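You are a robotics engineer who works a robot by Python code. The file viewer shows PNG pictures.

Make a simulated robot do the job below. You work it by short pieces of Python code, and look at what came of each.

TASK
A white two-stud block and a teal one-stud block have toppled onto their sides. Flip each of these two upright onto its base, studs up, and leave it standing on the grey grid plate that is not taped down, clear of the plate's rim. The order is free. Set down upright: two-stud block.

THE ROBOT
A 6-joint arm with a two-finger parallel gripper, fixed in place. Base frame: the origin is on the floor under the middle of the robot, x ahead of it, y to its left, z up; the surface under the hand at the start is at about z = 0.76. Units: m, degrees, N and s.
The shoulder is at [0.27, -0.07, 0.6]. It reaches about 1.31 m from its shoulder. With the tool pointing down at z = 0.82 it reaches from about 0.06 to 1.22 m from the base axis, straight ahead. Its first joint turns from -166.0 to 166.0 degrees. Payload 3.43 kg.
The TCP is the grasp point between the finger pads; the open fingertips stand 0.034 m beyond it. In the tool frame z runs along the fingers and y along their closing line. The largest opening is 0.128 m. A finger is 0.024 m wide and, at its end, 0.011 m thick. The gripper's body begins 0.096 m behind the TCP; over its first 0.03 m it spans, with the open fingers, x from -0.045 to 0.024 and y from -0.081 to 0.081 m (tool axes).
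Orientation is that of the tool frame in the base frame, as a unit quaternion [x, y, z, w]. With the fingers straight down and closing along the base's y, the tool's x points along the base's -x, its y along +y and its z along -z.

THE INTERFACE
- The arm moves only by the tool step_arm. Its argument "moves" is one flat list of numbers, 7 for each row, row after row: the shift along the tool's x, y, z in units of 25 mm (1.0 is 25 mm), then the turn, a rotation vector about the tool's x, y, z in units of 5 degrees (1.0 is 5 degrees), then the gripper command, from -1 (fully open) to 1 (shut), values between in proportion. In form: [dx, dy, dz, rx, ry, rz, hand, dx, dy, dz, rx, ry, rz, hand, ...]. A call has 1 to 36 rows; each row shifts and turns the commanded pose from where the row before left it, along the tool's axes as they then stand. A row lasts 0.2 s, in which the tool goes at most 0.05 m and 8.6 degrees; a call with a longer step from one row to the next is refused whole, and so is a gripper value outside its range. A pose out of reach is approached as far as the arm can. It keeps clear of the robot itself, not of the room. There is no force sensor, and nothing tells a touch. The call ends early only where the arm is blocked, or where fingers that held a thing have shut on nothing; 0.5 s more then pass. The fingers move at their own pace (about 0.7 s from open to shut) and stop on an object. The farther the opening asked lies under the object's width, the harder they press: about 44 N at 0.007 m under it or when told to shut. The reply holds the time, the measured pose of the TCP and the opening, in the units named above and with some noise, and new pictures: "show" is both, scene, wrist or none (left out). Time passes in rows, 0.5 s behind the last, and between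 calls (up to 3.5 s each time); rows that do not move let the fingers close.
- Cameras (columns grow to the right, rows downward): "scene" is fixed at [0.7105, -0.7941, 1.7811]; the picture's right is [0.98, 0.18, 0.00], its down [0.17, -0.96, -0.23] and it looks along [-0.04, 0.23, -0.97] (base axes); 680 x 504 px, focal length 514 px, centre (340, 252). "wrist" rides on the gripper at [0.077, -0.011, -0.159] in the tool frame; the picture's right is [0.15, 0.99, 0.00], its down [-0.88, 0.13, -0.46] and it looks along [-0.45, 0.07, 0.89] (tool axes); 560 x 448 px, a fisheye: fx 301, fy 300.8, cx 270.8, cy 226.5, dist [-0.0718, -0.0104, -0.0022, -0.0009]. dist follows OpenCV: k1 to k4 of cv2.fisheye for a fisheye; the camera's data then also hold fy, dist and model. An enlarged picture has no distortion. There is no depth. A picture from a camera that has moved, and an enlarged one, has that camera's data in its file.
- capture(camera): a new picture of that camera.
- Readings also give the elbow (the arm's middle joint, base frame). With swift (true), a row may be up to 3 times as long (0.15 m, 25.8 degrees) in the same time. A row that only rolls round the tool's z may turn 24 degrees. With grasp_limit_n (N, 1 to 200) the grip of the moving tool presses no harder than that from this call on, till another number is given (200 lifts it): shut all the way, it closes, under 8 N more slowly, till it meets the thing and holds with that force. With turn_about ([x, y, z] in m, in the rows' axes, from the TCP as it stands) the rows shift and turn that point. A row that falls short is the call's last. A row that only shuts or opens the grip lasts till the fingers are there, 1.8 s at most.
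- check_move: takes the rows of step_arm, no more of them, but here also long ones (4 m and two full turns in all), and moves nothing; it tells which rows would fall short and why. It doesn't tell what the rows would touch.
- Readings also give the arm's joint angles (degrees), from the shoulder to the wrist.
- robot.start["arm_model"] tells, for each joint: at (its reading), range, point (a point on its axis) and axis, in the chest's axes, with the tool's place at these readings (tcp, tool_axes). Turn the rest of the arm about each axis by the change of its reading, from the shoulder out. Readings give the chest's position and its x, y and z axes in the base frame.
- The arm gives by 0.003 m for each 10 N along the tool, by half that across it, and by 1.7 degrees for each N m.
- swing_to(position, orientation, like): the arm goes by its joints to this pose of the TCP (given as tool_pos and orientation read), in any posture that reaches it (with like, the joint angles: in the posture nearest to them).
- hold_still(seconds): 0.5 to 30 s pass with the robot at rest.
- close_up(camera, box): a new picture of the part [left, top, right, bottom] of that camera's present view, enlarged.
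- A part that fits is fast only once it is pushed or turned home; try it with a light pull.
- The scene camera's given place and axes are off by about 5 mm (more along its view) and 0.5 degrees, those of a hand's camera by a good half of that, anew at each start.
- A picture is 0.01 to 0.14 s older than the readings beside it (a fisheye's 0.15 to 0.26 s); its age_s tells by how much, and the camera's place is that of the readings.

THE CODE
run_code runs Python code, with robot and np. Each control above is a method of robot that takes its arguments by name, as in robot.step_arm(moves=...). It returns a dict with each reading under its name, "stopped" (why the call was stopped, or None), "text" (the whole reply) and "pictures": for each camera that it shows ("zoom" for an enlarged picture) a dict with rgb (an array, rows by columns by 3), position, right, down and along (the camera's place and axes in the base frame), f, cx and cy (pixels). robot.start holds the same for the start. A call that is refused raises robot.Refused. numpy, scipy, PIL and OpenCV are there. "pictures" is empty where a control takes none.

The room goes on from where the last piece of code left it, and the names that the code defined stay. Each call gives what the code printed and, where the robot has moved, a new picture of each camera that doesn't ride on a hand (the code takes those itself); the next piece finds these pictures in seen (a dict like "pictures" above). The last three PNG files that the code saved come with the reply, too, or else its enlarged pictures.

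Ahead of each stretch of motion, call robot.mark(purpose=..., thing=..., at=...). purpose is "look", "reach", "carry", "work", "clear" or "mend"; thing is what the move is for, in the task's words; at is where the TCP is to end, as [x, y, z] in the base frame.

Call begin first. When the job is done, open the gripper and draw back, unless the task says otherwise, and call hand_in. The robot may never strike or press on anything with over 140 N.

Request:
begin()

```text
The code runs in /workdir/runs/start0.
t: 0.0
tool_pos: [0.6091, -0.31, 1.0698]
orientation: [0.0, 1.0, 0.0, 0.001]
gripper_width: 0.1281
joint angles: [35.1, -9.7, 0.0, 87.1, 0.0, 102.6, -35.1]
elbow: [0.2252, -0.0415, 1.1721]
chest position: [0.2697, -0.0005, 0.5987]
chest axes: [[1.0, 0.0002, -0.0013], [-0.0002, 1.0, 0.0011], [0.0013, -0.0011, 1.0]]
at 0 s; pictures: scene
```

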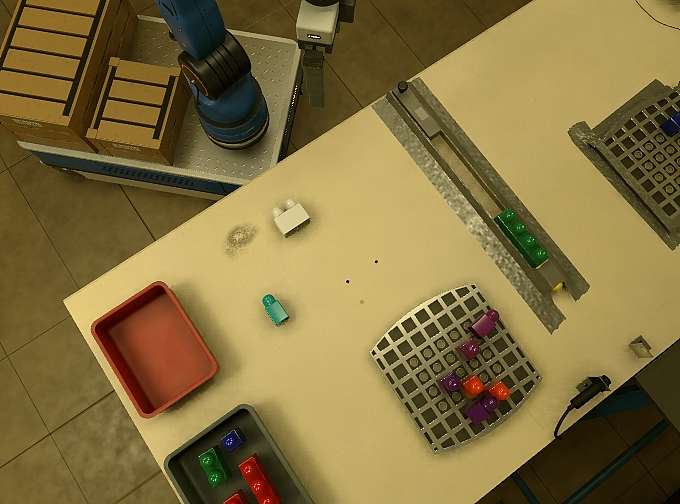

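```python
print(robot.start.keys())
print(robot.start['arm_model'])
print(robot.start['text'])
from PIL import Image
def sv(p,n): Image.fromarray(p['rgb']).save(n)
a=robot.close_up(camera='scene',box=[250,180,335,255]); sv(a['pictures']['zoom'],'a.png')
b=robot.close_up(camera='scene',box=[235,275,320,350]); sv(b['pictures']['zoom'],'b.png')
c=robot.close_up(camera='scene',box=[355,270,560,465]); sv(c['pictures']['zoom'],'c.png')
for x in (a,b,c): print({k:(v if k!='rgb' else v.shape) for k,v in x['pictures']['zoom'].items()})
```

```text
dict_keys(['stopped', 'text', 't', 'tool_pos', 'orientation', 'gripper_width', 'joint angles', 'elbow', 'chest position', 'chest axes', 'pictures', 'arm_model'])
{'at': [35.13, -9.7, 0.0, 87.05, 0.03, 102.56, -35.08], 'range': [[-164.0, 164.0], [-84.0, 118.0], [0.0, 0.0], [2.0, 147.0], [-164.0, 164.0], [-115.0, 115.0], [-172.0, 172.0]], 'point': [[-0.0006, -0.0695, -0.1634], [-0.0008, -0.0694, 0.0016], [-0.0247, -0.0525, 0.1708], [-0.0442, -0.0387, 0.5733], [0.0722, -0.1206, 0.6515], [0.3367, -0.3067, 0.7247], [0.3369, -0.3068, 0.6547]], 'axis': [[0.0013, -0.0011, -1.0], [0.5754, 0.8179, -0.0001], [0.0, 0.0, 0.0], [0.5754, 0.8179, -0.0001], [0.7977, -0.5612, 0.2206], [0.5753, 0.8179, 0.0004], [0.0028, -0.0015, -1.0]], 'slides': [False, False, False, False, False, False, False], 'tcp': [0.3374, -0.307, 0.4737], 'tool_axes': [[-1.0, 0.0007, -0.0028], [0.0007, 1.0, -0.0015], [0.0028, -0.0015, -1.0]]}
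t: 0.0
tool_pos: [0.6091, -0.31, 1.0698]
orientation: [0.0, 1.0, 0.0, 0.001]
gripper_width: 0.1281
joint angles: [35.1, -9.7, 0.0, 87.1, 0.0, 102.6, -35.1]
elbow: [0.2252, -0.0415, 1.1721]
chest position: [0.2697, -0.0005, 0.5987]
chest axes: [[1.0, 0.0002, -0.0013], [-0.0002, 1.0, 0.0011], [0.0013, -0.0011, 1.0]]
{'position': array([ 0.7105, -0.7941,  1.7811]), 'right': array([0.9845, 0.1753, 0.    ]), 'down': array([ 0.1705, -0.9573, -0.2335]), 'along': array([-0.0409,  0.2298, -0.9724]), 'f': 3453.9, 'cx': 659.2, 'cy': 483.8, 'age_s': 0.056, 'rgb': (504, 680, 3)}
{'position': array([ 0.7105, -0.7941,  1.7811]), 'right': array([0.9845, 0.1753, 0.    ]), 'down': array([ 0.1705, -0.9573, -0.2335]), 'along': array([-0.0409,  0.2298, -0.9724]), 'f': 3453.9, 'cx': 760.0, 'cy': -154.6, 'age_s': 0.056, 'rgb': (504, 680, 3)}
{'position': array([ 0.7105, -0.7941,  1.7811]), 'right': array([0.9845, 0.1753, 0.    ]), 'down': array([ 0.1705, -0.9573, -0.2335]), 'along': array([-0.0409,  0.2298, -0.9724]), 'f': 1328.4, 'cx': 36.3, 'cy': -46.5, 'age_s': 0.056, 'rgb': (504, 680, 3)}
at 0 s; pictures: a.png, b.png, c.png
```

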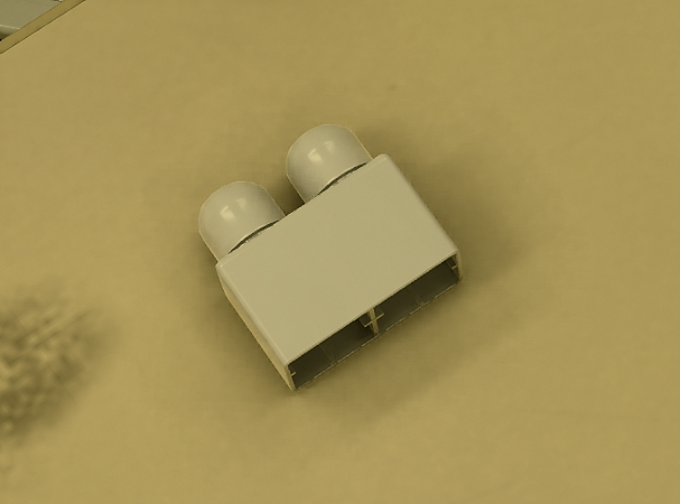

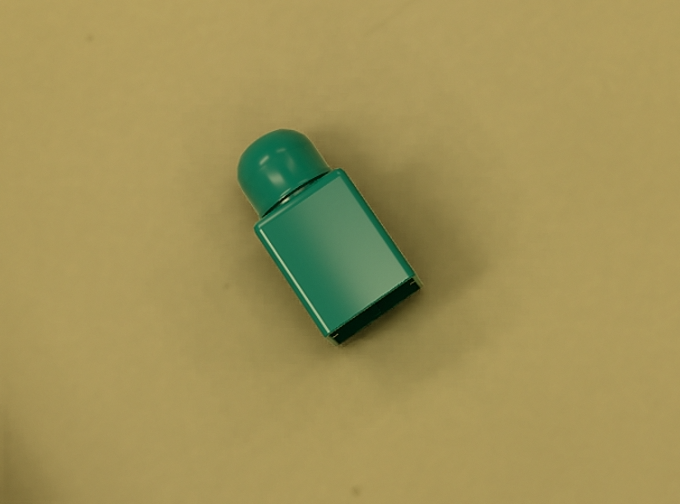

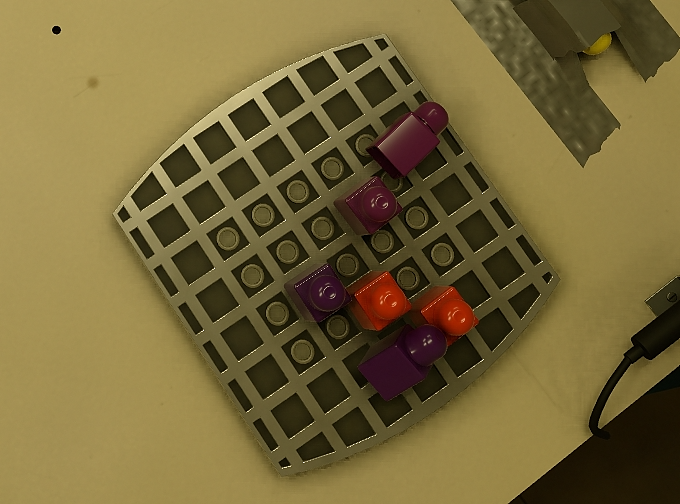

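```python
a=robot.close_up(camera='scene',box=[362,300,472,390]); sv(a['pictures']['zoom'],'a.png')
b=robot.close_up(camera='scene',box=[410,275,520,365]); sv(b['pictures']['zoom'],'b.png')
w=robot.capture(camera='wrist'); sv(w['pictures']['wrist'],'c.png')
print({k:(v if k!='rgb' else v.shape) for k,v in w['pictures']['wrist'].items()})
pA=a['pictures']['zoom'];pB=b['pictures']['zoom']
```

```text
{'position': array([ 0.5338, -0.3209,  1.2274]), 'right': array([-0.1453,  0.9894,  0.002 ]), 'down': array([0.8813, 0.1284, 0.4547]), 'along': array([ 0.4497,  0.0677, -0.8907]), 'f': 301.0, 'cx': 270.8, 'cy': 226.5, 'fy': 300.8, 'dist': array([-0.0718, -0.0104, -0.0022, -0.0009]), 'model': 'fisheye', 'age_s': 0.204, 'rgb': (448, 560, 3)}
at 0 s; pictures: a.png, b.png, c.png
```

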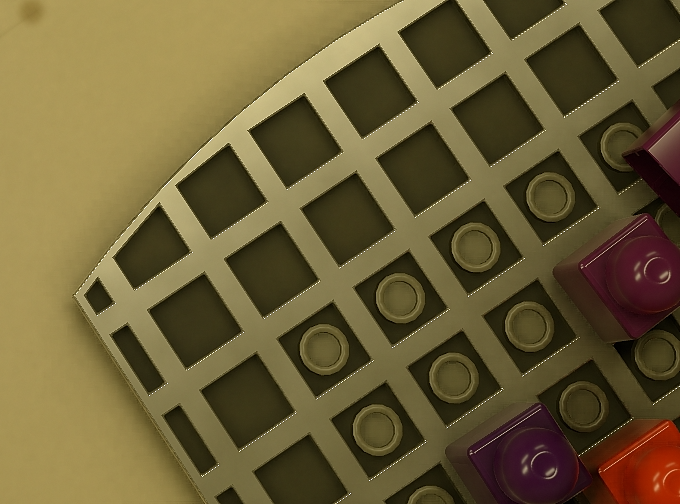

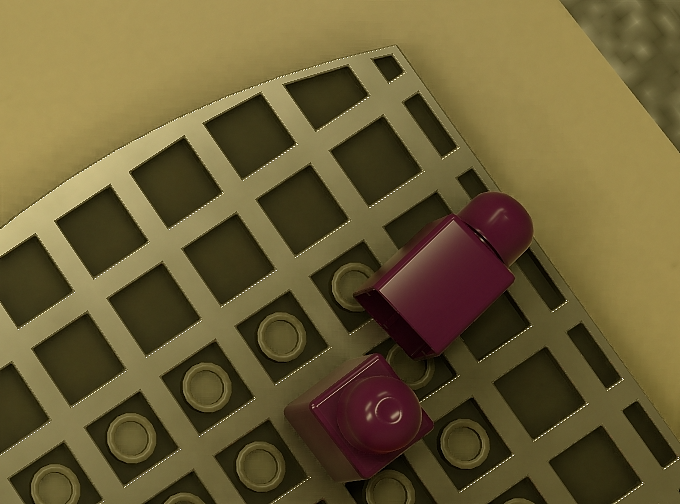

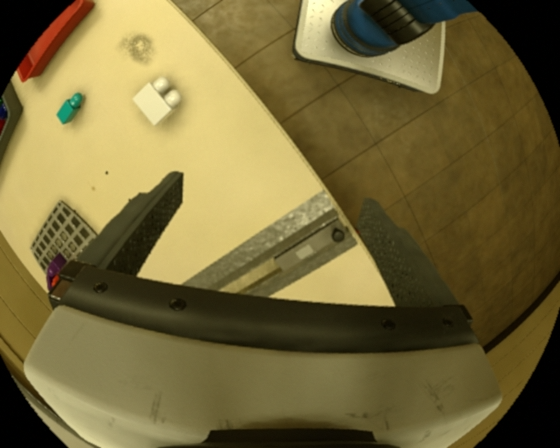

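```python
from scipy.spatial.transform import Rotation as Rot
import cv2
def ray(p,u,v):
    if p.get('model')=='fisheye':
        K=np.array([[p['f'],0,p['cx']],[0,p['fy'],p['cy']],[0,0,1]])
        x,y=cv2.fisheye.undistortPoints(np.array([[[u,v]]],float),K,np.array(p['dist']))[0,0]
    else:
        x=(u-p['cx'])/p['f']; y=(v-p['cy'])/p['f']
    d=np.array(p['along'])+x*np.array(p['right'])+y*np.array(p['down'])
    return np.array(p['position']),d/np.linalg.norm(d)
def hit(p,u,v,z):
    o,d=ray(p,u,v); return o+d*(z-o[2])/d[2]
def proj(p,X):
    X=np.atleast_2d(X)-p['position']
    c=np.stack([X@p['right'],X@p['down'],X@p['along']],1)
    if p.get('model')=='fisheye':
        K=np.array([[p['f'],0,p['cx']],[0,p['fy'],p['cy']],[0,0,1]])
        return cv2.fisheye.distortPoints((c[:,:2]/c[:,2:])[None],K,np.array(p['dist']))[0]
    return c[:,:2]/c[:,2:]*p['f']+[p['cx'],p['cy']]
def tri(*rs):
    A=np.zeros((3,3));b=np.zeros(3)
    for o,d in rs:
        M=np.eye(3)-np.outer(d,d);A+=M;b+=M@o
    X=np.linalg.solve(A,b)
    return X,[np.linalg.norm(np.cross(X-o,d)) for o,d in rs]
np.set_printoptions(precision=4,suppress=True)
sW=robot.close_up(camera='scene',box=[250,180,335,255])['pictures']['zoom']
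sT=robot.close_up(camera='scene',box=[235,275,320,350])['pictures']['zoom']
sP=robot.close_up(camera='scene',box=[355,270,560,465])['pictures']['zoom']
for nm,p,pts in (('W',sW,[(216,265),(386,153),(461,250),(287,364)]),('T',sT,[(254,226),(342,167),(415,276),(328,336)])):
    P=np.array([hit(p,*q,0.791) for q in pts]);print(nm,P,[np.linalg.norm(P[i]-P[(i+1)%4]) for i in range(4)],P.mean(0))
wW=robot.close_up(camera='wrist',box=[120,65,195,135])['pictures']['zoom'];sv(wW,'a.png')
wT=robot.close_up(camera='wrist',box=[35,75,110,145])['pictures']['zoom'];sv(wT,'b.png')
wP=robot.close_up(camera='wrist',box=[20,190,110,280])['pictures']['zoom'];sv(wP,'c.png')
for x in (wW,wT,wP): print({k:(v if k!='rgb' else v.shape) for k,v in x.items()})
```

```text
W [[ 0.5264 -0.5171  0.791 ]
 [ 0.5697 -0.4735  0.791 ]
 [ 0.5977 -0.4996  0.791 ]
 [ 0.5535 -0.5435  0.791 ]] [np.float64(0.06139337290957871), np.float64(0.038302707930756616), np.float64(0.06230240903951395), np.float64(0.03781277026461252)] [ 0.5618 -0.5084  0.791 ]
T [[ 0.5455 -0.6963  0.791 ]
 [ 0.5669 -0.6751  0.791 ]
 [ 0.5939 -0.7022  0.791 ]
 [ 0.5728 -0.7233  0.791 ]] [np.float64(0.030085174220149648), np.float64(0.03820225352617156), np.float64(0.029785276574349512), np.float64(0.03845305144278355)] [ 0.5698 -0.6992  0.791 ]
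{'position': array([ 0.5338, -0.3209,  1.2274]), 'right': array([-0.1453,  0.9894,  0.002 ]), 'down': array([0.8813, 0.1284, 0.4547]), 'along': array([ 0.4497,  0.0677, -0.8907]), 'f': 1425.5, 'cx': 943.9, 'cy': 1017.7, 'age_s': 0.204, 'rgb': (560, 560, 3)}
{'position': array([ 0.5338, -0.3209,  1.2274]), 'right': array([-0.1453,  0.9894,  0.002 ]), 'down': array([0.8813, 0.1284, 0.4547]), 'along': array([ 0.4497,  0.0677, -0.8907]), 'f': 748.0, 'cx': 1032.8, 'cy': 731.9, 'age_s': 0.204, 'rgb': (560, 560, 3)}
{'position': array([ 0.5338, -0.3209,  1.2274]), 'right': array([-0.1453,  0.9894,  0.002 ]), 'down': array([0.8813, 0.1284, 0.4547]), 'along': array([ 0.4497,  0.0677, -0.8907]), 'f': 844.3, 'cx': 1073.7, 'cy': 242.3, 'age_s': 0.204, 'rgb': (560, 560, 3)}
at 0 s; pictures: a.png, b.png, c.png
```

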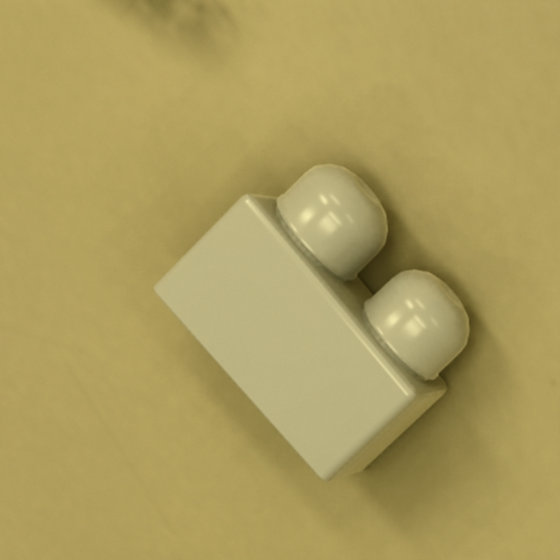

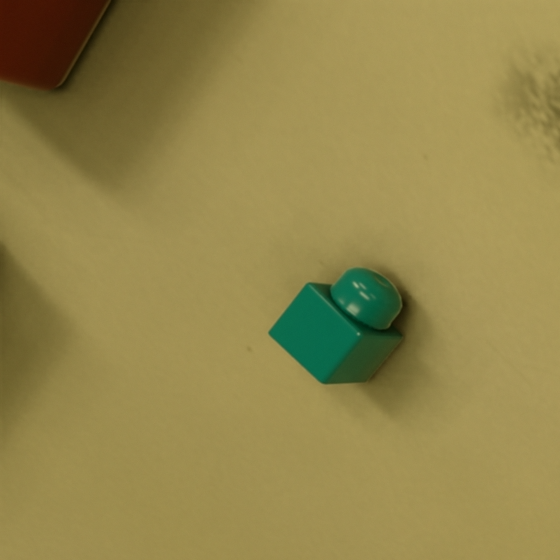

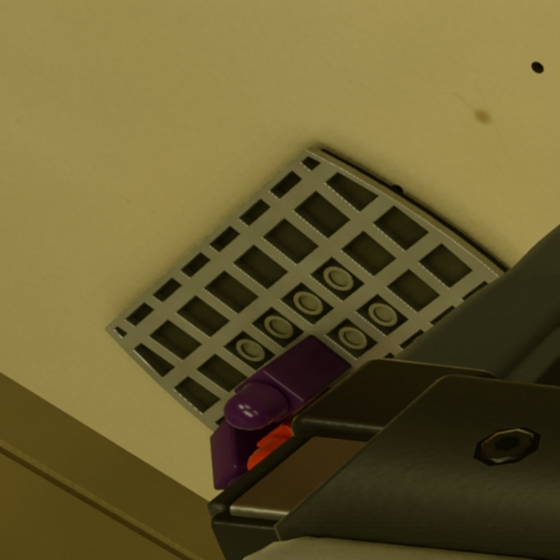

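```python
sc=robot.start['pictures']['scene']
pairs=[('W1',sW,(216,265),wW,(247,195)),('W2',sW,(386,153),wW,(415,396)),('W3',sW,(461,250),wW,(326,481)),('W4',sW,(287,364),wW,(153,289)),
('W3low',sW,(461,281),wW,(364,470)),
('T1',sT,(254,226),wT,(307,283)),('T2',sT,(342,167),wT,(360,335)),('T3',sT,(415,276),wT,(324,383)),('T4',sT,(328,336),wT,(268,333)),('T3low',sT,(421,288),wT,(368,381)),
('dot',sP,(56.5,30),wP,(537.5,67.5)),('stain',sP,(93,83),wP,(482,116)),
('Pcorner',sP,(111,214),wP,(311,148)),('Pcorner2',sP,(283,476),wP,(107,329)),
('ring1',sP,(228,238),wP,(338,277)),('ring2',sP,(252,276),wP,(307,302)),('ring3',sP,(277,313),wP,(278,326)),('ring4',sP,(302,351),wP,(250,349)),('ring12',sP,(262.5,215),wP,(383,313)),('ring22',sP,(287,252),wP,(353,338))]
for n,p,a,q,b in pairs:
    X,e=tri(ray(p,*a),ray(q,*b));print(n,X,np.round(e,4))
```

```text
W1 [ 0.5316 -0.5126  0.7812] [0.0072 0.0072]
W2 [ 0.5755 -0.4684  0.7834] [0.0074 0.0074]
W3 [ 0.6031 -0.4946  0.7832] [0.0068 0.0068]
W4 [ 0.5588 -0.5395  0.7828] [0.0069 0.0069]
W3low [ 0.6024 -0.495   0.7525] [0.0078 0.0078]
T1 [ 0.5508 -0.6939  0.7818] [0.0069 0.0069]
T2 [ 0.5719 -0.6725  0.7825] [0.0064 0.0064]
T3 [ 0.599  -0.6994  0.7804] [0.0066 0.0066]
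T4 [ 0.5779 -0.721   0.7814] [0.0066 0.0066]
T3low [ 0.5984 -0.6996  0.7503] [0.0072 0.0072]
dot [ 0.7001 -0.606   0.7534] [0.0071 0.0071]
stain [ 0.7349 -0.6422  0.7531] [0.0068 0.0068]
Pcorner [ 0.7652 -0.7388  0.7616] [0.0075 0.0075]
Pcorner2 [ 0.9159 -0.9005  0.7628] [0.0061 0.0061]
ring1 [ 0.8526 -0.7412  0.7645] [0.006 0.006]
ring2 [ 0.8743 -0.7653  0.7645] [0.0062 0.0062]
ring3 [ 0.8961 -0.7885  0.7645] [0.0061 0.0061]
ring4 [ 0.9178 -0.812   0.7641] [0.0061 0.0061]
ring12 [ 0.876  -0.7196  0.7643] [0.0063 0.0063]
ring22 [ 0.898  -0.743   0.7646] [0.0068 0.0068]
at 0 s; pictures: none, as the robot has not moved
```

```python
sG=robot.close_up(camera='scene',box=[255,0,405,115])['pictures']['zoom'];sv(sG,'a.png')
wL=robot.close_up(camera='wrist',box=[90,150,230,290])['pictures']['zoom'];sv(wL,'b.png')
wR=robot.close_up(camera='wrist',box=[330,180,470,320])['pictures']['zoom'];sv(wR,'c.png')
p0=np.array(robot.start['tool_pos']);R0=Rot.from_quat(robot.start['orientation']).as_matrix()
for s in (-1,1):
    pts=np.array([p0+R0@np.array([x,s*y,0.034]) for x in(-.012,.012) for y in (.064,.075)])
    print(s,proj(sG,pts),proj(wL if s<0 else wR,pts))
am=robot.start['arm_model'];CH=np.array([0.27,0,0.6])
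def fk(q,full=False):
    R=np.eye(3);t=np.zeros(3);pts=[]
    for i in range(7):
        ax=np.array(am['axis'][i]);pt=np.array(am['point'][i]);pts.append(R@pt+t+CH)
        if np.linalg.norm(ax)<.5: continue
        Ri=Rot.from_rotvec(ax/np.linalg.norm(ax)*np.radians(q[i]-am['at'][i])).as_matrix()
        t=t+R@(pt-Ri@pt);R=R@Ri
    P=R@np.array(am['tcp'])+t+CH;RR=R@np.array(am['tool_axes']).T
    return (P,RR,np.array(pts)) if full else (P,RR)
from scipy.optimize import least_squares
def ik(P,R,q0):
    idx=[0,1,3,4,5,6]
    def f(x):
        q=np.zeros(7);q[idx]=x;p,r=fk(q)
        return np.r_[(p-P)*5,Rot.from_matrix(r@R.T).as_rotvec()]
    s=least_squares(f,np.array(q0,float)[idx]);q=np.zeros(7);q[idx]=s.x
    return q,np.linalg.norm(s.fun)
def toolR(az,tilt,camup):
    h=np.array([np.cos(np.radians(az)),np.sin(np.radians(az)),0]);t=np.radians(tilt)
    z=h*np.sin(t)-np.array([0,0,1])*np.cos(t)
    x=-(h*np.cos(t)+np.array([0,0,1])*np.sin(t))
    if camup:x=-x
    return np.stack([x,np.cross(z,x),z],1)
for n,P,az in (('W',[.55,-.49,.795],-45),('T',[.56,-.68,.795],-45),('plA',[.86,-.67,.81],-47),('plB+',[.86,-.70,.81],43),('plB-',[.88,-.68,.81],-137)):
    for cu in (0,1):
        q,e=ik(np.array(P),toolR(az,45,cu),[55,20,0,100,0,40,170*cu]);print(n,cu,q.round(1),round(e,4))
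```

```text
-1 [[344.7414 439.8423]
 [339.3396 466.6424]
 [280.351  429.5404]
 [274.7583 456.2754]] [[391.1213 229.4819]
 [340.8119 222.8156]
 [391.4471 124.5975]
 [338.3632 117.1625]]
1 [[405.2477 139.6466]
 [410.2536 114.8103]
 [342.9989 130.0599]
 [348.1822 105.2816]] [[ 69.5232 188.2807]
 [110.7586 193.7447]
 [ 96.2093 101.7656]
 [139.5102 107.8304]]
W 0 [ 62.2 -16.2   0.  134.5  34.5  21.6 -45. ] 0.0
W 1 [ 62.2 -16.2   0.  134.5  34.5  21.6 135.1] 0.0
T 0 [ 71.2   2.1   0.  117.3  45.5  25.9 -61.6] 0.0
T 1 [ 71.1   2.1   0.  117.3  45.4  25.9 118.4] 0.0
plA 0 [45.1 16.   0.  97.5 -3.7 21.7  4.8] 0.0
plA 1 [ 45.1  16.    0.   97.5  -3.7  21.7 184.9] 0.0
plB+ 0 [  58.5   38.8    0.    60.3   43.9   91.6 -104.5] 0.0
plB+ 1 [58.5 38.8  0.  60.4 43.9 91.5 75.5] 0.0
plB- 0 [ 33.5  39.6   0.   58.9 -43.5  93.4 105.5] 0.0
plB- 1 [ 33.5  39.6   0.   58.9 -43.5  93.4 285.5] 0.0
at 0 s; pictures: a.png, b.png, c.png
```

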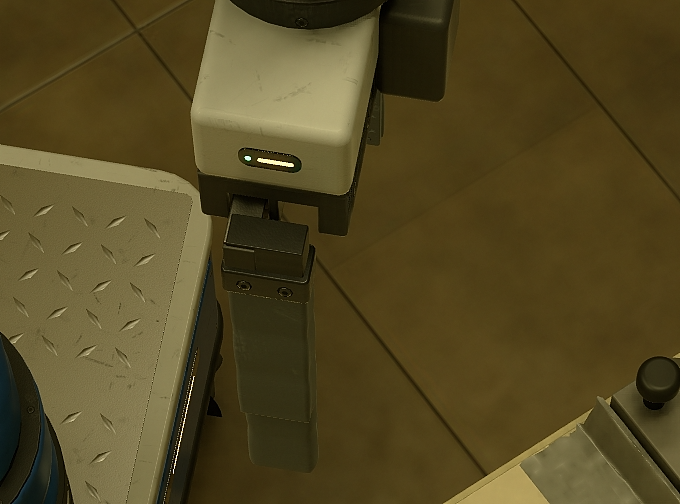

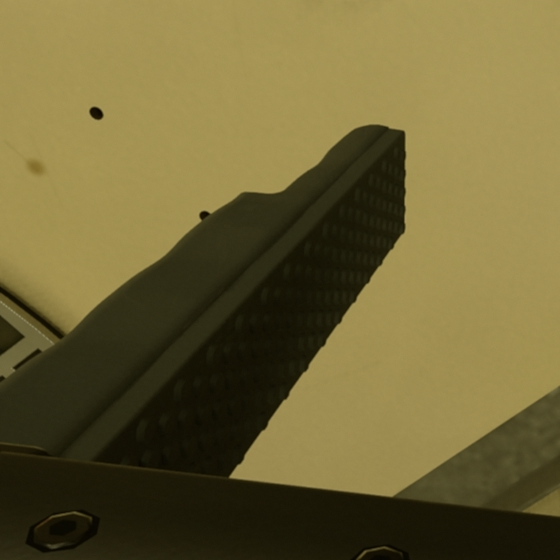

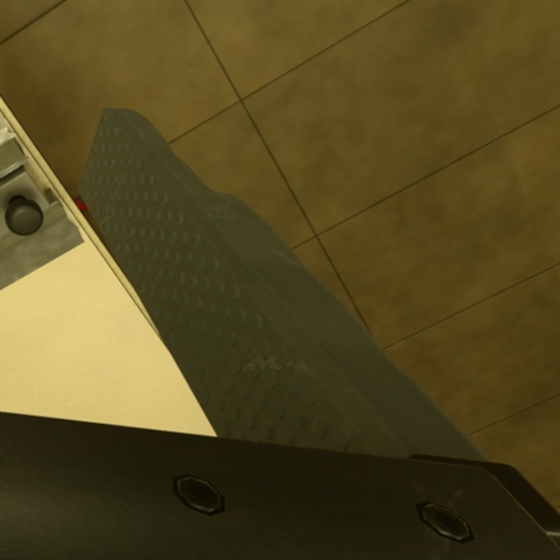

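```python
POSES={0:(p0,R0)}
OBS=[]  # (name, pic, uv, poseid or None, sigma_px)
def add(n,p,uv,k,s=2.): OBS.append((n,{a:b for a,b in p.items() if a!='rgb'},uv,k,s))
for n,p,a,q,b in pairs:
    s=1. if n.startswith(('ring','dot')) else 2.5
    add(n,p,a,None,s);add(n,q,b,0,s)
add('dot',wL,(96.5,113.5),0,1.)
FOBS=[] # known tool points
def addf(pt,p,uv,k,scene,s): FOBS.append((np.array(pt),{a:b for a,b in p.items() if a!='rgb'},uv,k,scene,s))
addf((.012,-.064,.034),wL,(405,130),0,0,4);addf((-.012,-.064,.034),wL,(405,230),0,0,4)
addf((.012,.064,.034),wR,(105,107),0,0,4);addf((-.012,.064,.034),wR,(78,192),0,0,4)
addf((0,-.075,.034),sG,(282,470),0,1,4)
def camfix(p,k,x,dp=None):
    q=dict(p)
    if k is None:
        dR=Rot.from_rotvec(x[3:6]).as_matrix();q['position']=p['position']+x[:3]
    else:
        P,R=POSES[k];dR=Rot.from_rotvec(R@x[9:12]).as_matrix();q['position']=p['position']+R@x[6:9]
        if dp is not None:
            d2=Rot.from_rotvec(dp[3:]).as_matrix();dR=d2@dR;q['position']=P+d2@(q['position']-P)+dp[:3]
    for a in('right','down','along'):q[a]=dR@p[a]
    return q
def bundle(extra=None,verbose=True):
    global CAL,PTS,DP
    names=[n for n in dict.fromkeys(o[0] for o in OBS) if len({o[3] for o in OBS if o[0]==n})>1]
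    ks=list(POSES);n0=12+6*len(ks)
    X0=[tri(*[ray(o[1],*o[2]) for o in OBS if o[0]==n])[0] for n in names]
    def f(x):
        pts=dict(zip(names,x[n0:].reshape(-1,3)));dp=dict(zip(ks,x[12:n0].reshape(-1,6)));r=[]
        for n,p,uv,k,s in OBS:
            if n in pts:r+=list((proj(camfix(p,k,x,dp.get(k)),pts[n])[0]-uv)/s)
        for pt,p,uv,k,scene,s in FOBS:
            P,R=POSES[k];r+=list((proj(camfix(p,None if scene else k,x),P+R@pt)[0]-uv)/s)
        r+=list(x[:3]/[.004,.004,.008])+list(x[3:6]/.008)+list(x[6:9]/.003)+list(x[9:12]/.005)
        for k in ks:r+=list(dp[k][:3]/.0005)+list(dp[k][3:]/.002)
        if extra:r+=extra(pts)
        return np.array(r)
    s=least_squares(f,np.r_[np.zeros(n0),np.ravel(X0)],x_scale=.001,loss='soft_l1')
    CAL=s.x[:12];PTS=dict(zip(names,s.x[n0:].reshape(-1,3)));DP=dict(zip(ks,s.x[12:n0].reshape(-1,6)))
    sd=np.sqrt(np.diag(np.linalg.inv(s.jac.T@s.jac)))
    print('cal',CAL,'rms',np.sqrt(np.mean(s.fun**2)))
    if verbose:
        for i,n in enumerate(names):print(n,PTS[n],sd[n0+3*i:n0+3*i+3])
        print(DP)
    i=0
    for n,p,uv,k,sg in OBS:
        if n in PTS:
            if np.abs(s.fun[i:i+2]).max()>2.5:print('outlier',n,k,s.fun[i:i+2]*sg)
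            i+=2
def flat(pts):
    zs=np.array([pts[n][2] for n in pts if n.startswith('ring')]);r=list((zs-zs.mean())/.0005)
    zs=np.array([pts[n][2] for n in pts if n.startswith(('dot','stain'))]);r+=list((zs-zs.mean())/.0003)
    r+=[(pts[n][2]-zs.mean())/.001 for n in pts if n.endswith('low')]
    return r
bundle(flat)
cmd=[p0.copy(),R0.copy()]
def hv(w): return float(np.clip(1-2*w/.128,-1,1))
def rows_for(fn,hand,vmax=.035,wmax=7.5,start=None):
    # fn(s)->(P,R), s in 0..1 ; eased timing
    S=np.linspace(0,1,401);ps=[fn(s) for s in S]
    c=np.r_[0,np.cumsum([max(np.linalg.norm(b[0]-a[0])/vmax,np.degrees(Rot.from_matrix(a[1].T@b[1]).magnitude())/wmax,1e-9) for a,b in zip(ps,ps[1:])])]
    n=2
    while True:
        w=np.minimum(1,np.minimum(np.arange(1,n+1)/3,np.arange(n,0,-1)/4))
        if w.sum()>=c[-1]:break
        n+=1
    ss=np.interp(np.cumsum(w)/w.sum()*c[-1],c,S)
    P,R=start or cmd;out=[]
    for s in ss:
        P2,R2=fn(s)
        out+=list(R.T@(P2-P)/.025)+list(np.degrees(Rot.from_matrix(R.T@R2).as_rotvec())/5)+[hand(s) if callable(hand) else hand]
        P,R=P2,R2
    return [float(v) for v in out],(P,R)
def bez(pts,s):
    pts=[np.array(p,float) for p in pts]
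    while len(pts)>1:pts=[a+(b-a)*s for a,b in zip(pts,pts[1:])]
    return pts[0]
def slerp(Ra,Rb,s): return Ra@Rot.from_rotvec(Rot.from_matrix(Ra.T@Rb).as_rotvec()*s).as_matrix()
def block_frame(pre):
    c=np.mean([PTS[pre+str(i)] for i in(1,2,3,4)],0)
    h=(PTS[pre+'3']+PTS[pre+'4']-PTS[pre+'1']-PTS[pre+'2'])/2;l=(PTS[pre+'2']+PTS[pre+'3']-PTS[pre+'1']-PTS[pre+'4'])/2
    return c,np.degrees(np.arctan2(h[1],h[0])),np.degrees(np.arctan2(l[1],l[0]))-90,np.linalg.norm(h),np.linalg.norm(l)
print(block_frame('W'),block_frame('T'))
cW=block_frame('W')[0];RW=toolR(-45,45,0)
gW=cW+[0,0,-.0155]+RW[:,2]*(.004-.034)
preW=gW-RW[:,2]*.06+[0,0,.025]
a0,A0=cmd
mv,end=rows_for(lambda s:(bez([a0,preW+[-.02,.04,.07],preW],s),slerp(A0,RW,s)),lambda s:hv(.128-.036*min(1,2*s)))
print(gW,preW,len(mv)//7,ik(preW,RW,[55,0,0,120,20,40,0]));print(robot.check_move(moves=mv)['text'])
```

```text
cal [ 0.0005  0.0011 -0.0024  0.0049 -0.0085 -0.0045  0.0007 -0.0021 -0.0012
  0.0031  0.0014 -0.0011] rms 0.27788976137117327
W1 [ 0.537  -0.5107  0.7905] [0.0017 0.002  0.0046]
W2 [ 0.5803 -0.4673  0.7907] [0.0016 0.0017 0.0047]
W3 [ 0.6076 -0.4934  0.7899] [0.0017 0.0019 0.0047]
W4 [ 0.5637 -0.5374  0.7912] [0.0017 0.0021 0.0045]
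W3low [ 0.6071 -0.4937  0.7592] [0.0018 0.002  0.005 ]
T1 [ 0.5554 -0.6897  0.7905] [0.0022 0.0032 0.0048]
T2 [ 0.5766 -0.6689  0.7911] [0.0021 0.0031 0.0047]
T3 [ 0.6032 -0.6957  0.7885] [0.0022 0.0033 0.0049]
T4 [ 0.5823 -0.7168  0.7898] [0.0023 0.0035 0.0049]
T3low [ 0.6026 -0.6958  0.759 ] [0.0023 0.0034 0.005 ]
dot [ 0.704  -0.6042  0.7591] [0.0023 0.0027 0.0049]
stain [ 0.7383 -0.6402  0.7591] [0.0028 0.0032 0.0049]
Pcorner [ 0.7685 -0.7361  0.7674] [0.0033 0.0041 0.0057]
Pcorner2 [ 0.9178 -0.8973  0.7688] [0.0048 0.0058 0.0065]
ring1 [ 0.8555 -0.7394  0.7695] [0.0036 0.004  0.0055]
ring2 [ 0.8771 -0.7634  0.7694] [0.0038 0.0042 0.0055]
ring3 [ 0.8987 -0.7865  0.7695] [0.0041 0.0044 0.0055]
ring4 [ 0.9202 -0.8098  0.7694] [0.0043 0.0047 0.0056]
ring12 [ 0.8789 -0.7179  0.7693] [0.0038 0.0038 0.0055]
ring22 [ 0.901  -0.7413  0.7693] [0.004  0.0041 0.0055]
{0: array([-0.0001,  0.    ,  0.    , -0.0002,  0.0003,  0.0001])}
(array([ 0.5722, -0.5022,  0.7906]), np.float64(-44.409956443991696), np.float64(-44.915292301760104), np.float64(0.03775278483823516), np.float64(0.061723735262107865)) (array([ 0.5794, -0.6928,  0.79  ]), np.float64(-45.251324645595794), np.float64(-45.0382147362173), np.float64(0.0379819104724403), np.float64(0.029691449341179756))
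[ 0.5572 -0.4872  0.7963] [ 0.5272 -0.4572  0.8637] 12 (array([ 63.1635, -23.1512,   0.    , 130.7699,  24.983 ,  31.3776,
       -34.7772]), np.float64(6.764670908365234e-13))
every row is in reach
at 0 s; pictures: scene
```

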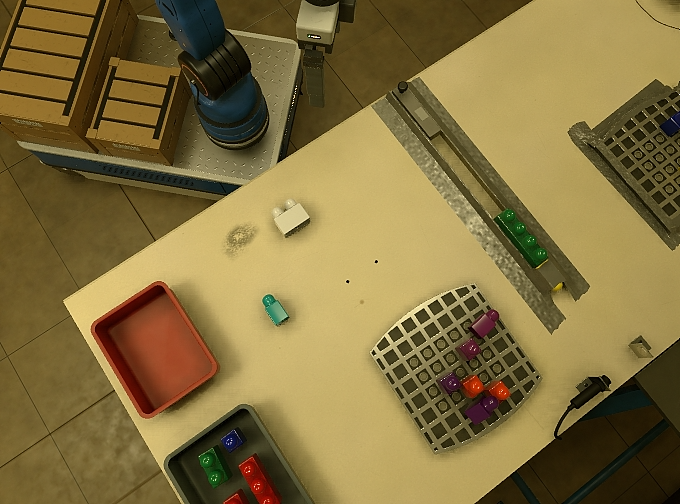

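```python
robot.mark(purpose='reach',thing='white two-stud block',at=[float(v) for v in preW])
def run(mv,end,**k):
    r=robot.step_arm(moves=mv,show='wrist',**k);cmd[:]=end
    P=np.array(r['tool_pos']);R=Rot.from_quat(r['orientation']).as_matrix()
    print(r['text']);print('err',P-end[0],np.degrees(Rot.from_matrix(R@end[1].T).as_rotvec()))
    return r,P,R
r,P,R=run(mv,end);POSES[1]=(P,R)
w1=r['pictures']['wrist'];sv(w1,'a.png')
print(proj(camfix(w1,1,CAL),np.array([PTS[n] for n in('W1','W2','T1','dot','ring1','Pcorner')])))
```

```text
t: 3.6
tool_pos: [0.5272, -0.4565, 0.8656]
orientation: [0.354, 0.853, -0.146, 0.353]
gripper_width: 0.0931
joint angles: [63.3, -23.8, 0.0, 130.5, 24.8, 32.2, -34.4]
elbow: [0.1854, 0.0996, 1.1417]
joints allow a turn about the tool's z of: [200.0, -140.0]
chest position: [0.2695, -0.0003, 0.5988]
chest axes: [[1.0, 0.0, -0.0011], [0.0, 1.0, 0.0006], [0.0011, -0.0006, 1.0]]
err [0.     0.0007 0.0019] [ 0.075   0.0061 -0.0573]
[[240.7344 149.5201]
 [312.9046 160.0652]
 [155.2413 198.2483]
 [278.5797 204.4156]
 [271.3863 246.1393]
 [243.5312 232.8062]]
at 4 s; pictures: scene, a.png
```

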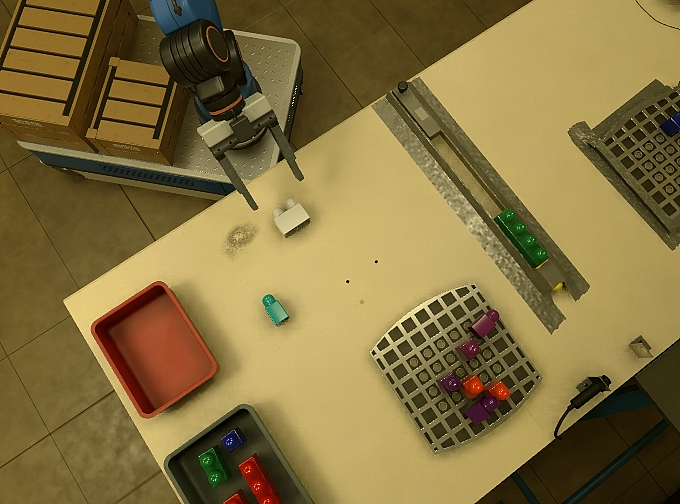

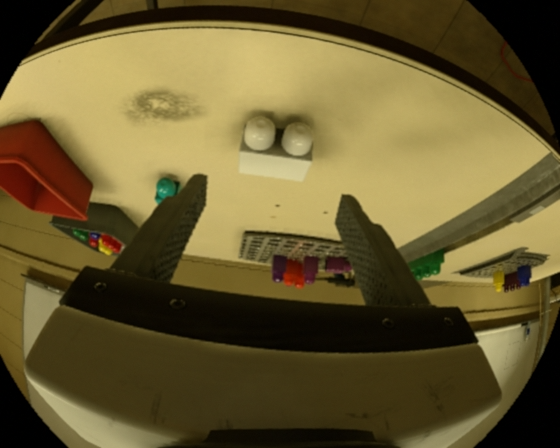

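```python
def zoom(cam,box,fn=None):
    r=robot.close_up(camera=cam,box=box);p=r['pictures']['zoom']
    if fn:sv(p,fn)
    print({k:r[k] for k in r if k in('t','tool_pos','orientation','gripper_width')},p['position'],p['along'],p['f'])
    return p
w1W=zoom('wrist',[225,100,325,200],'a.png')
w1P=zoom('wrist',[232,195,342,305],'b.png')
s1G=zoom('scene',[215,140,335,240],'c.png')
```

```text
{} [ 0.4007 -0.3462  0.924 ] [ 0.717  -0.6246 -0.3094] 1501.7
{} [ 0.4007 -0.3462  0.924 ] [ 0.717  -0.6246 -0.3094] 1460.8
{} [ 0.7105 -0.7941  1.7811] [-0.0409  0.2298 -0.9724] 2590.4
at 4 s; pictures: a.png, b.png, c.png
```

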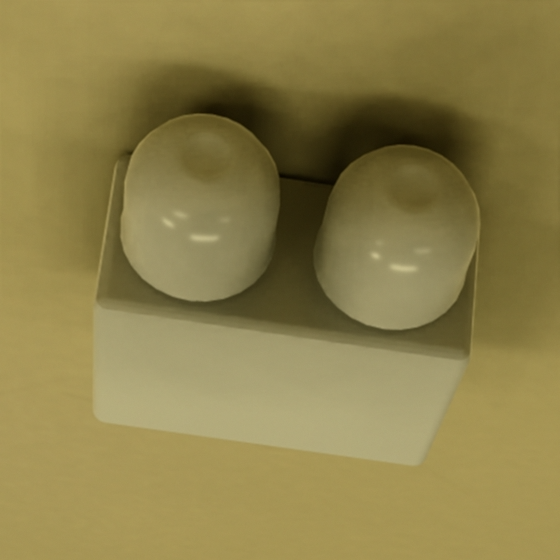

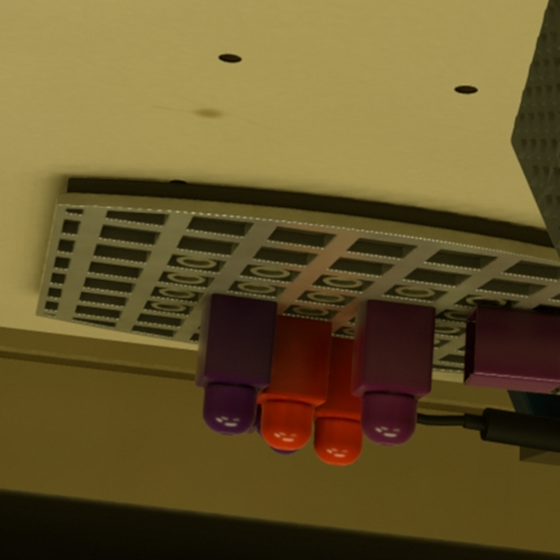

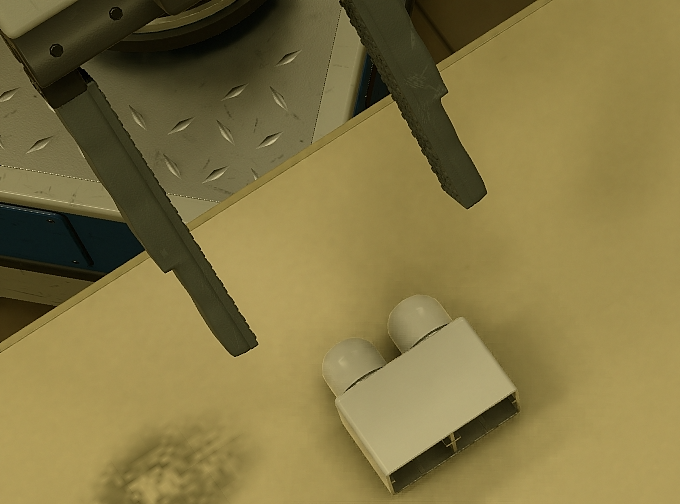

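```python
for n,uv in (('W1',(95,304)),('W2',(470,357)),('W3',(422,466)),('W4',(93,420))): add(n,w1W,uv,1,3)
for n,uv,s in (('dot',(230,58.5),1),('dot2',(466,90),1),('stain',(208,113),2),('Pcorner',(56,205),1.5),('Pcorner2',(37,315),1.5),('ring1',(193,261),1.),('ring2',(184,276.5),1),('ring3',(176,291),1),('ring4',(168,304),1),('ring12',(268,271.5),1),('ring22',(255,286.5),1)): add(n,w1P,uv,1,s)
sD=zoom('scene',[330,240,400,310],'a.png')
g=sD['rgb'].astype(float).sum(2)
from scipy import ndimage as ndi
lab,n=ndi.label(g<120);cs=[(ndi.center_of_mass(lab==i+1)[::-1],(lab==i+1).sum()) for i in range(n)];print(cs)
d2=max(cs,key=lambda c:c[0][0]-c[0][1])[0];add('dot2',sD,d2,None,1.5);add('dot2',wL,(205.5,217),0,2)
addf((-.012,-.0465,.034),s1G,(258,345),1,1,3);addf((-.012,.0465,.034),s1G,(467,209),1,1,3)
bundle(flat)
print(block_frame('W'),block_frame('T'))
r=robot.capture(camera='wrist');print(r.keys(),r['text'],r['pictures']['wrist']['position'],w1['position'])
```

```text
{} [ 0.7105 -0.7941  1.7811] [-0.0409  0.2298 -0.9724] 3700.6
[((np.float64(420.4590909090909), np.float64(156.01136363636363)), np.int64(440)), ((np.float64(215.88146551724137), np.float64(299.45474137931035)), np.int64(464))]
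cal [ 0.      0.0007 -0.0006  0.0038 -0.01   -0.0044  0.0009 -0.0015 -0.0007
  0.0065 -0.0002 -0.0021] rms 0.4626970028454468
W1 [ 0.5378 -0.5124  0.7911] [0.0009 0.0009 0.0011]
W2 [ 0.5812 -0.4685  0.7908] [0.0009 0.0009 0.0011]
W3 [ 0.6084 -0.4951  0.7918] [0.001  0.0009 0.0011]
W4 [ 0.5644 -0.5391  0.7923] [0.001  0.001  0.0011]
W3low [ 0.608  -0.4953  0.7609] [0.0011 0.001  0.0015]
T1 [ 0.5565 -0.6913  0.7924] [0.0014 0.0014 0.002 ]
T2 [ 0.5776 -0.6705  0.7929] [0.0014 0.0014 0.002 ]
T3 [ 0.6042 -0.6973  0.7906] [0.0014 0.0015 0.002 ]
T4 [ 0.5833 -0.7184  0.7919] [0.0015 0.0016 0.002 ]
T3low [ 0.6036 -0.6975  0.761 ] [0.0015 0.0015 0.0015]
dot [ 0.7049 -0.6058  0.7611] [0.0012 0.0013 0.0013]
stain [ 0.7394 -0.6418  0.761 ] [0.0017 0.0017 0.0013]
Pcorner [ 0.7682 -0.7373  0.7742] [0.002  0.0023 0.0018]
Pcorner2 [ 0.9181 -0.8984  0.7736] [0.0027 0.0031 0.0025]
ring1 [ 0.856  -0.7412  0.7727] [0.0019 0.0021 0.0019]
ring2 [ 0.8779 -0.765   0.7725] [0.002  0.0022 0.0019]
ring3 [ 0.8997 -0.7881  0.7725] [0.0021 0.0024 0.002 ]
ring4 [ 0.9212 -0.8114  0.7724] [0.0023 0.0025 0.002 ]
ring12 [ 0.8796 -0.7194  0.7726] [0.002  0.0021 0.0019]
ring22 [ 0.9017 -0.743   0.7725] [0.0021 0.0022 0.002 ]
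dot2 [ 0.7549 -0.5551  0.761 ] [0.0013 0.0013 0.0013]
{0: array([ 0.0001, -0.0002,  0.0002, -0.0025, -0.0004, -0.0008]), 1: array([ 0.0002,  0.0001, -0.0003,  0.0003,  0.0003,  0.0023])}
(array([ 0.573 , -0.5038,  0.7915]), np.float64(-44.7364993717952), np.float64(-44.83516719584365), np.float64(0.03788786821072089), np.float64(0.06197546515465155)) (array([ 0.5804, -0.6944,  0.7919]), np.float64(-45.243675125166305), np.float64(-45.01806142395732), np.float64(0.03798125148980818), np.float64(0.02968166299576377))
dict_keys(['stopped', 'text', 'taken', 'pictures']) taken [ 0.4007 -0.3462  0.924 ] [ 0.4007 -0.3462  0.924 ]
at 4 s; pictures: a.png
```

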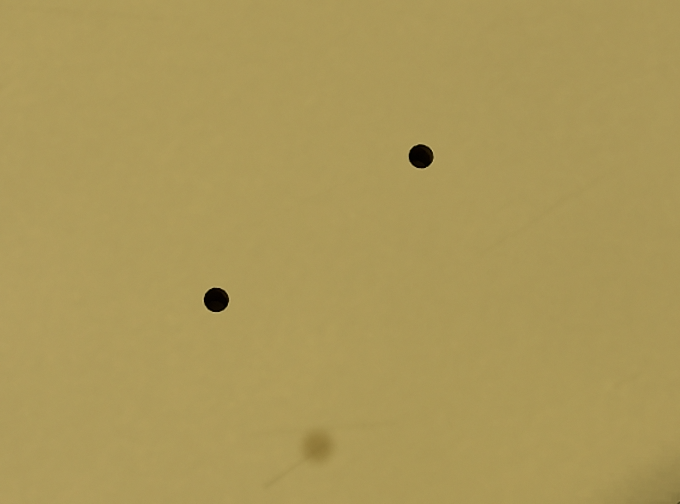

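```python
cW=block_frame('W')[0].copy();cW[2]=.7763
RW=toolR(-44.8,45,0)
gW=cW+RW[:,2]*(.0035-.034)
a0,A0=cmd
mv,end=rows_for(lambda s:(bez([a0,gW-RW[:,2]*.03,gW],s),slerp(A0,RW,s)),hv(.092),vmax=.022)
mv+=[0,0,0,0,0,0,1.]
robot.mark(purpose='reach',thing='white two-stud block',at=[float(v) for v in gW])
r,P,R=run(mv,end,grasp_limit_n=20);POSES[2]=(P,R);wid2=r['gripper_width']
sv(r['pictures']['wrist'],'a.png')
w2W=zoom('wrist',[205,125,355,275],'b.png')
s2W=zoom('scene',[250,180,335,255],'c.png')
```

```text
t: 10.4
tool_pos: [0.5579, -0.4863, 0.799]
orientation: [0.354, 0.854, -0.147, 0.351]
gripper_width: 0.0001
joint angles: [60.9, -16.7, 0.0, 133.7, 30.4, 22.2, -40.0]
elbow: [0.2136, 0.0354, 1.1596]
joints allow a turn about the tool's z of: [210.0, -130.0]
chest position: [0.2696, -0.0005, 0.5988]
chest axes: [[1.0, 0.0, -0.0012], [0.0, 1.0, 0.0009], [0.0012, -0.0009, 1.0]]
err [0.0002 0.0023 0.0011] [ 0.0744  0.283  -0.2909]
{} [ 0.4322 -0.3773  0.8579] [ 0.7165 -0.6214 -0.3169] 1039.9
{} [ 0.7105 -0.7941  1.7811] [-0.0409  0.2298 -0.9724] 3453.9
at 10 s; pictures: scene, a.png, b.png, c.png
```

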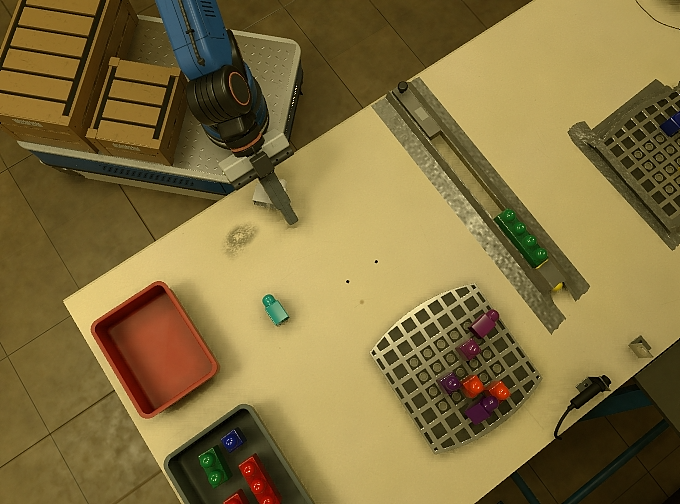

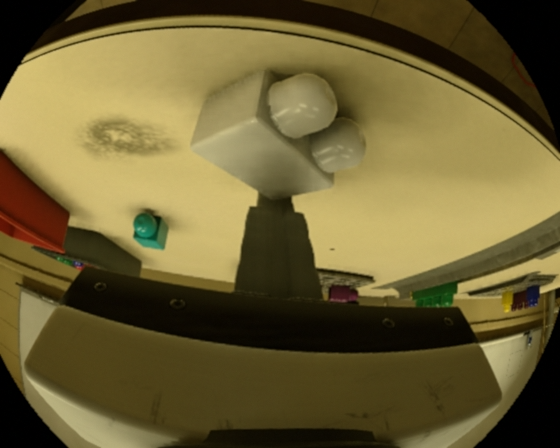

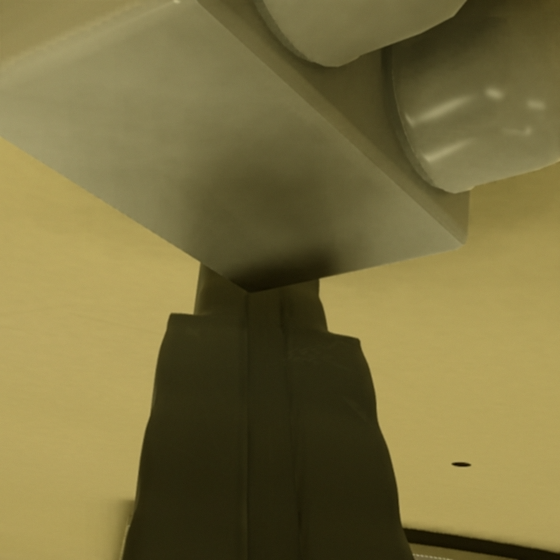

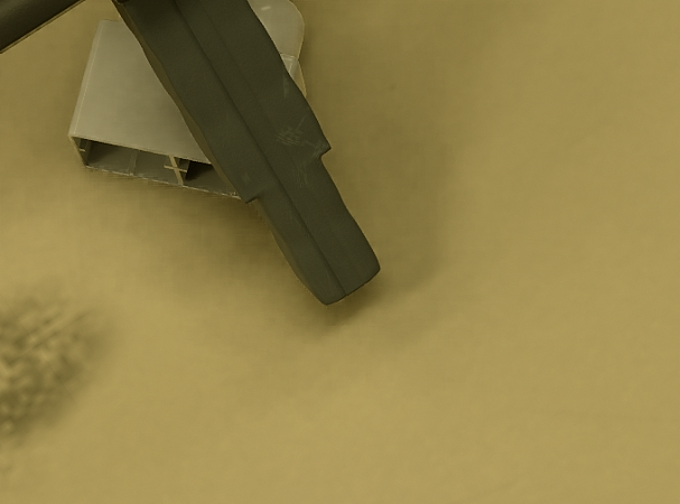

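```python
print(r['stopped'])
w2=r['pictures']['wrist']
w2W=zoom('wrist',[180,45,380,245],'a.png')
s2W=zoom('scene',[215,150,325,240],'b.png')
c=camfix(w2,2,CAL)
for uv in((257,118),(334,186),(273,199),(191,148)):print(hit(c,*uv,.7915))
c=camfix(sc,None,CAL)
print('edge',[hit(c,*uv,.761) for uv in((64,300),(225,198),(390,92))])
w2T=zoom('wrist',[115,195,185,265],'c.png')
```

```text
None
{} [ 0.4322 -0.3773  0.8579] [ 0.7165 -0.6214 -0.3169] 663.8
{} [ 0.7105 -0.7941  1.7811] [-0.0409  0.2298 -0.9724] 2878.2
[ 0.486  -0.4384  0.7915]
[ 0.5436 -0.4398  0.7915]
[ 0.5433 -0.4773  0.7915]
[ 0.4849 -0.4756  0.7915]
edge [array([ 0.1562, -0.7399,  0.761 ]), array([ 0.4224, -0.4756,  0.761 ]), array([ 0.7255, -0.1707,  0.761 ])]
{} [ 0.4322 -0.3773  0.8579] [ 0.7165 -0.6214 -0.3169] 1903.8
at 10 s; pictures: a.png, b.png, c.png
```

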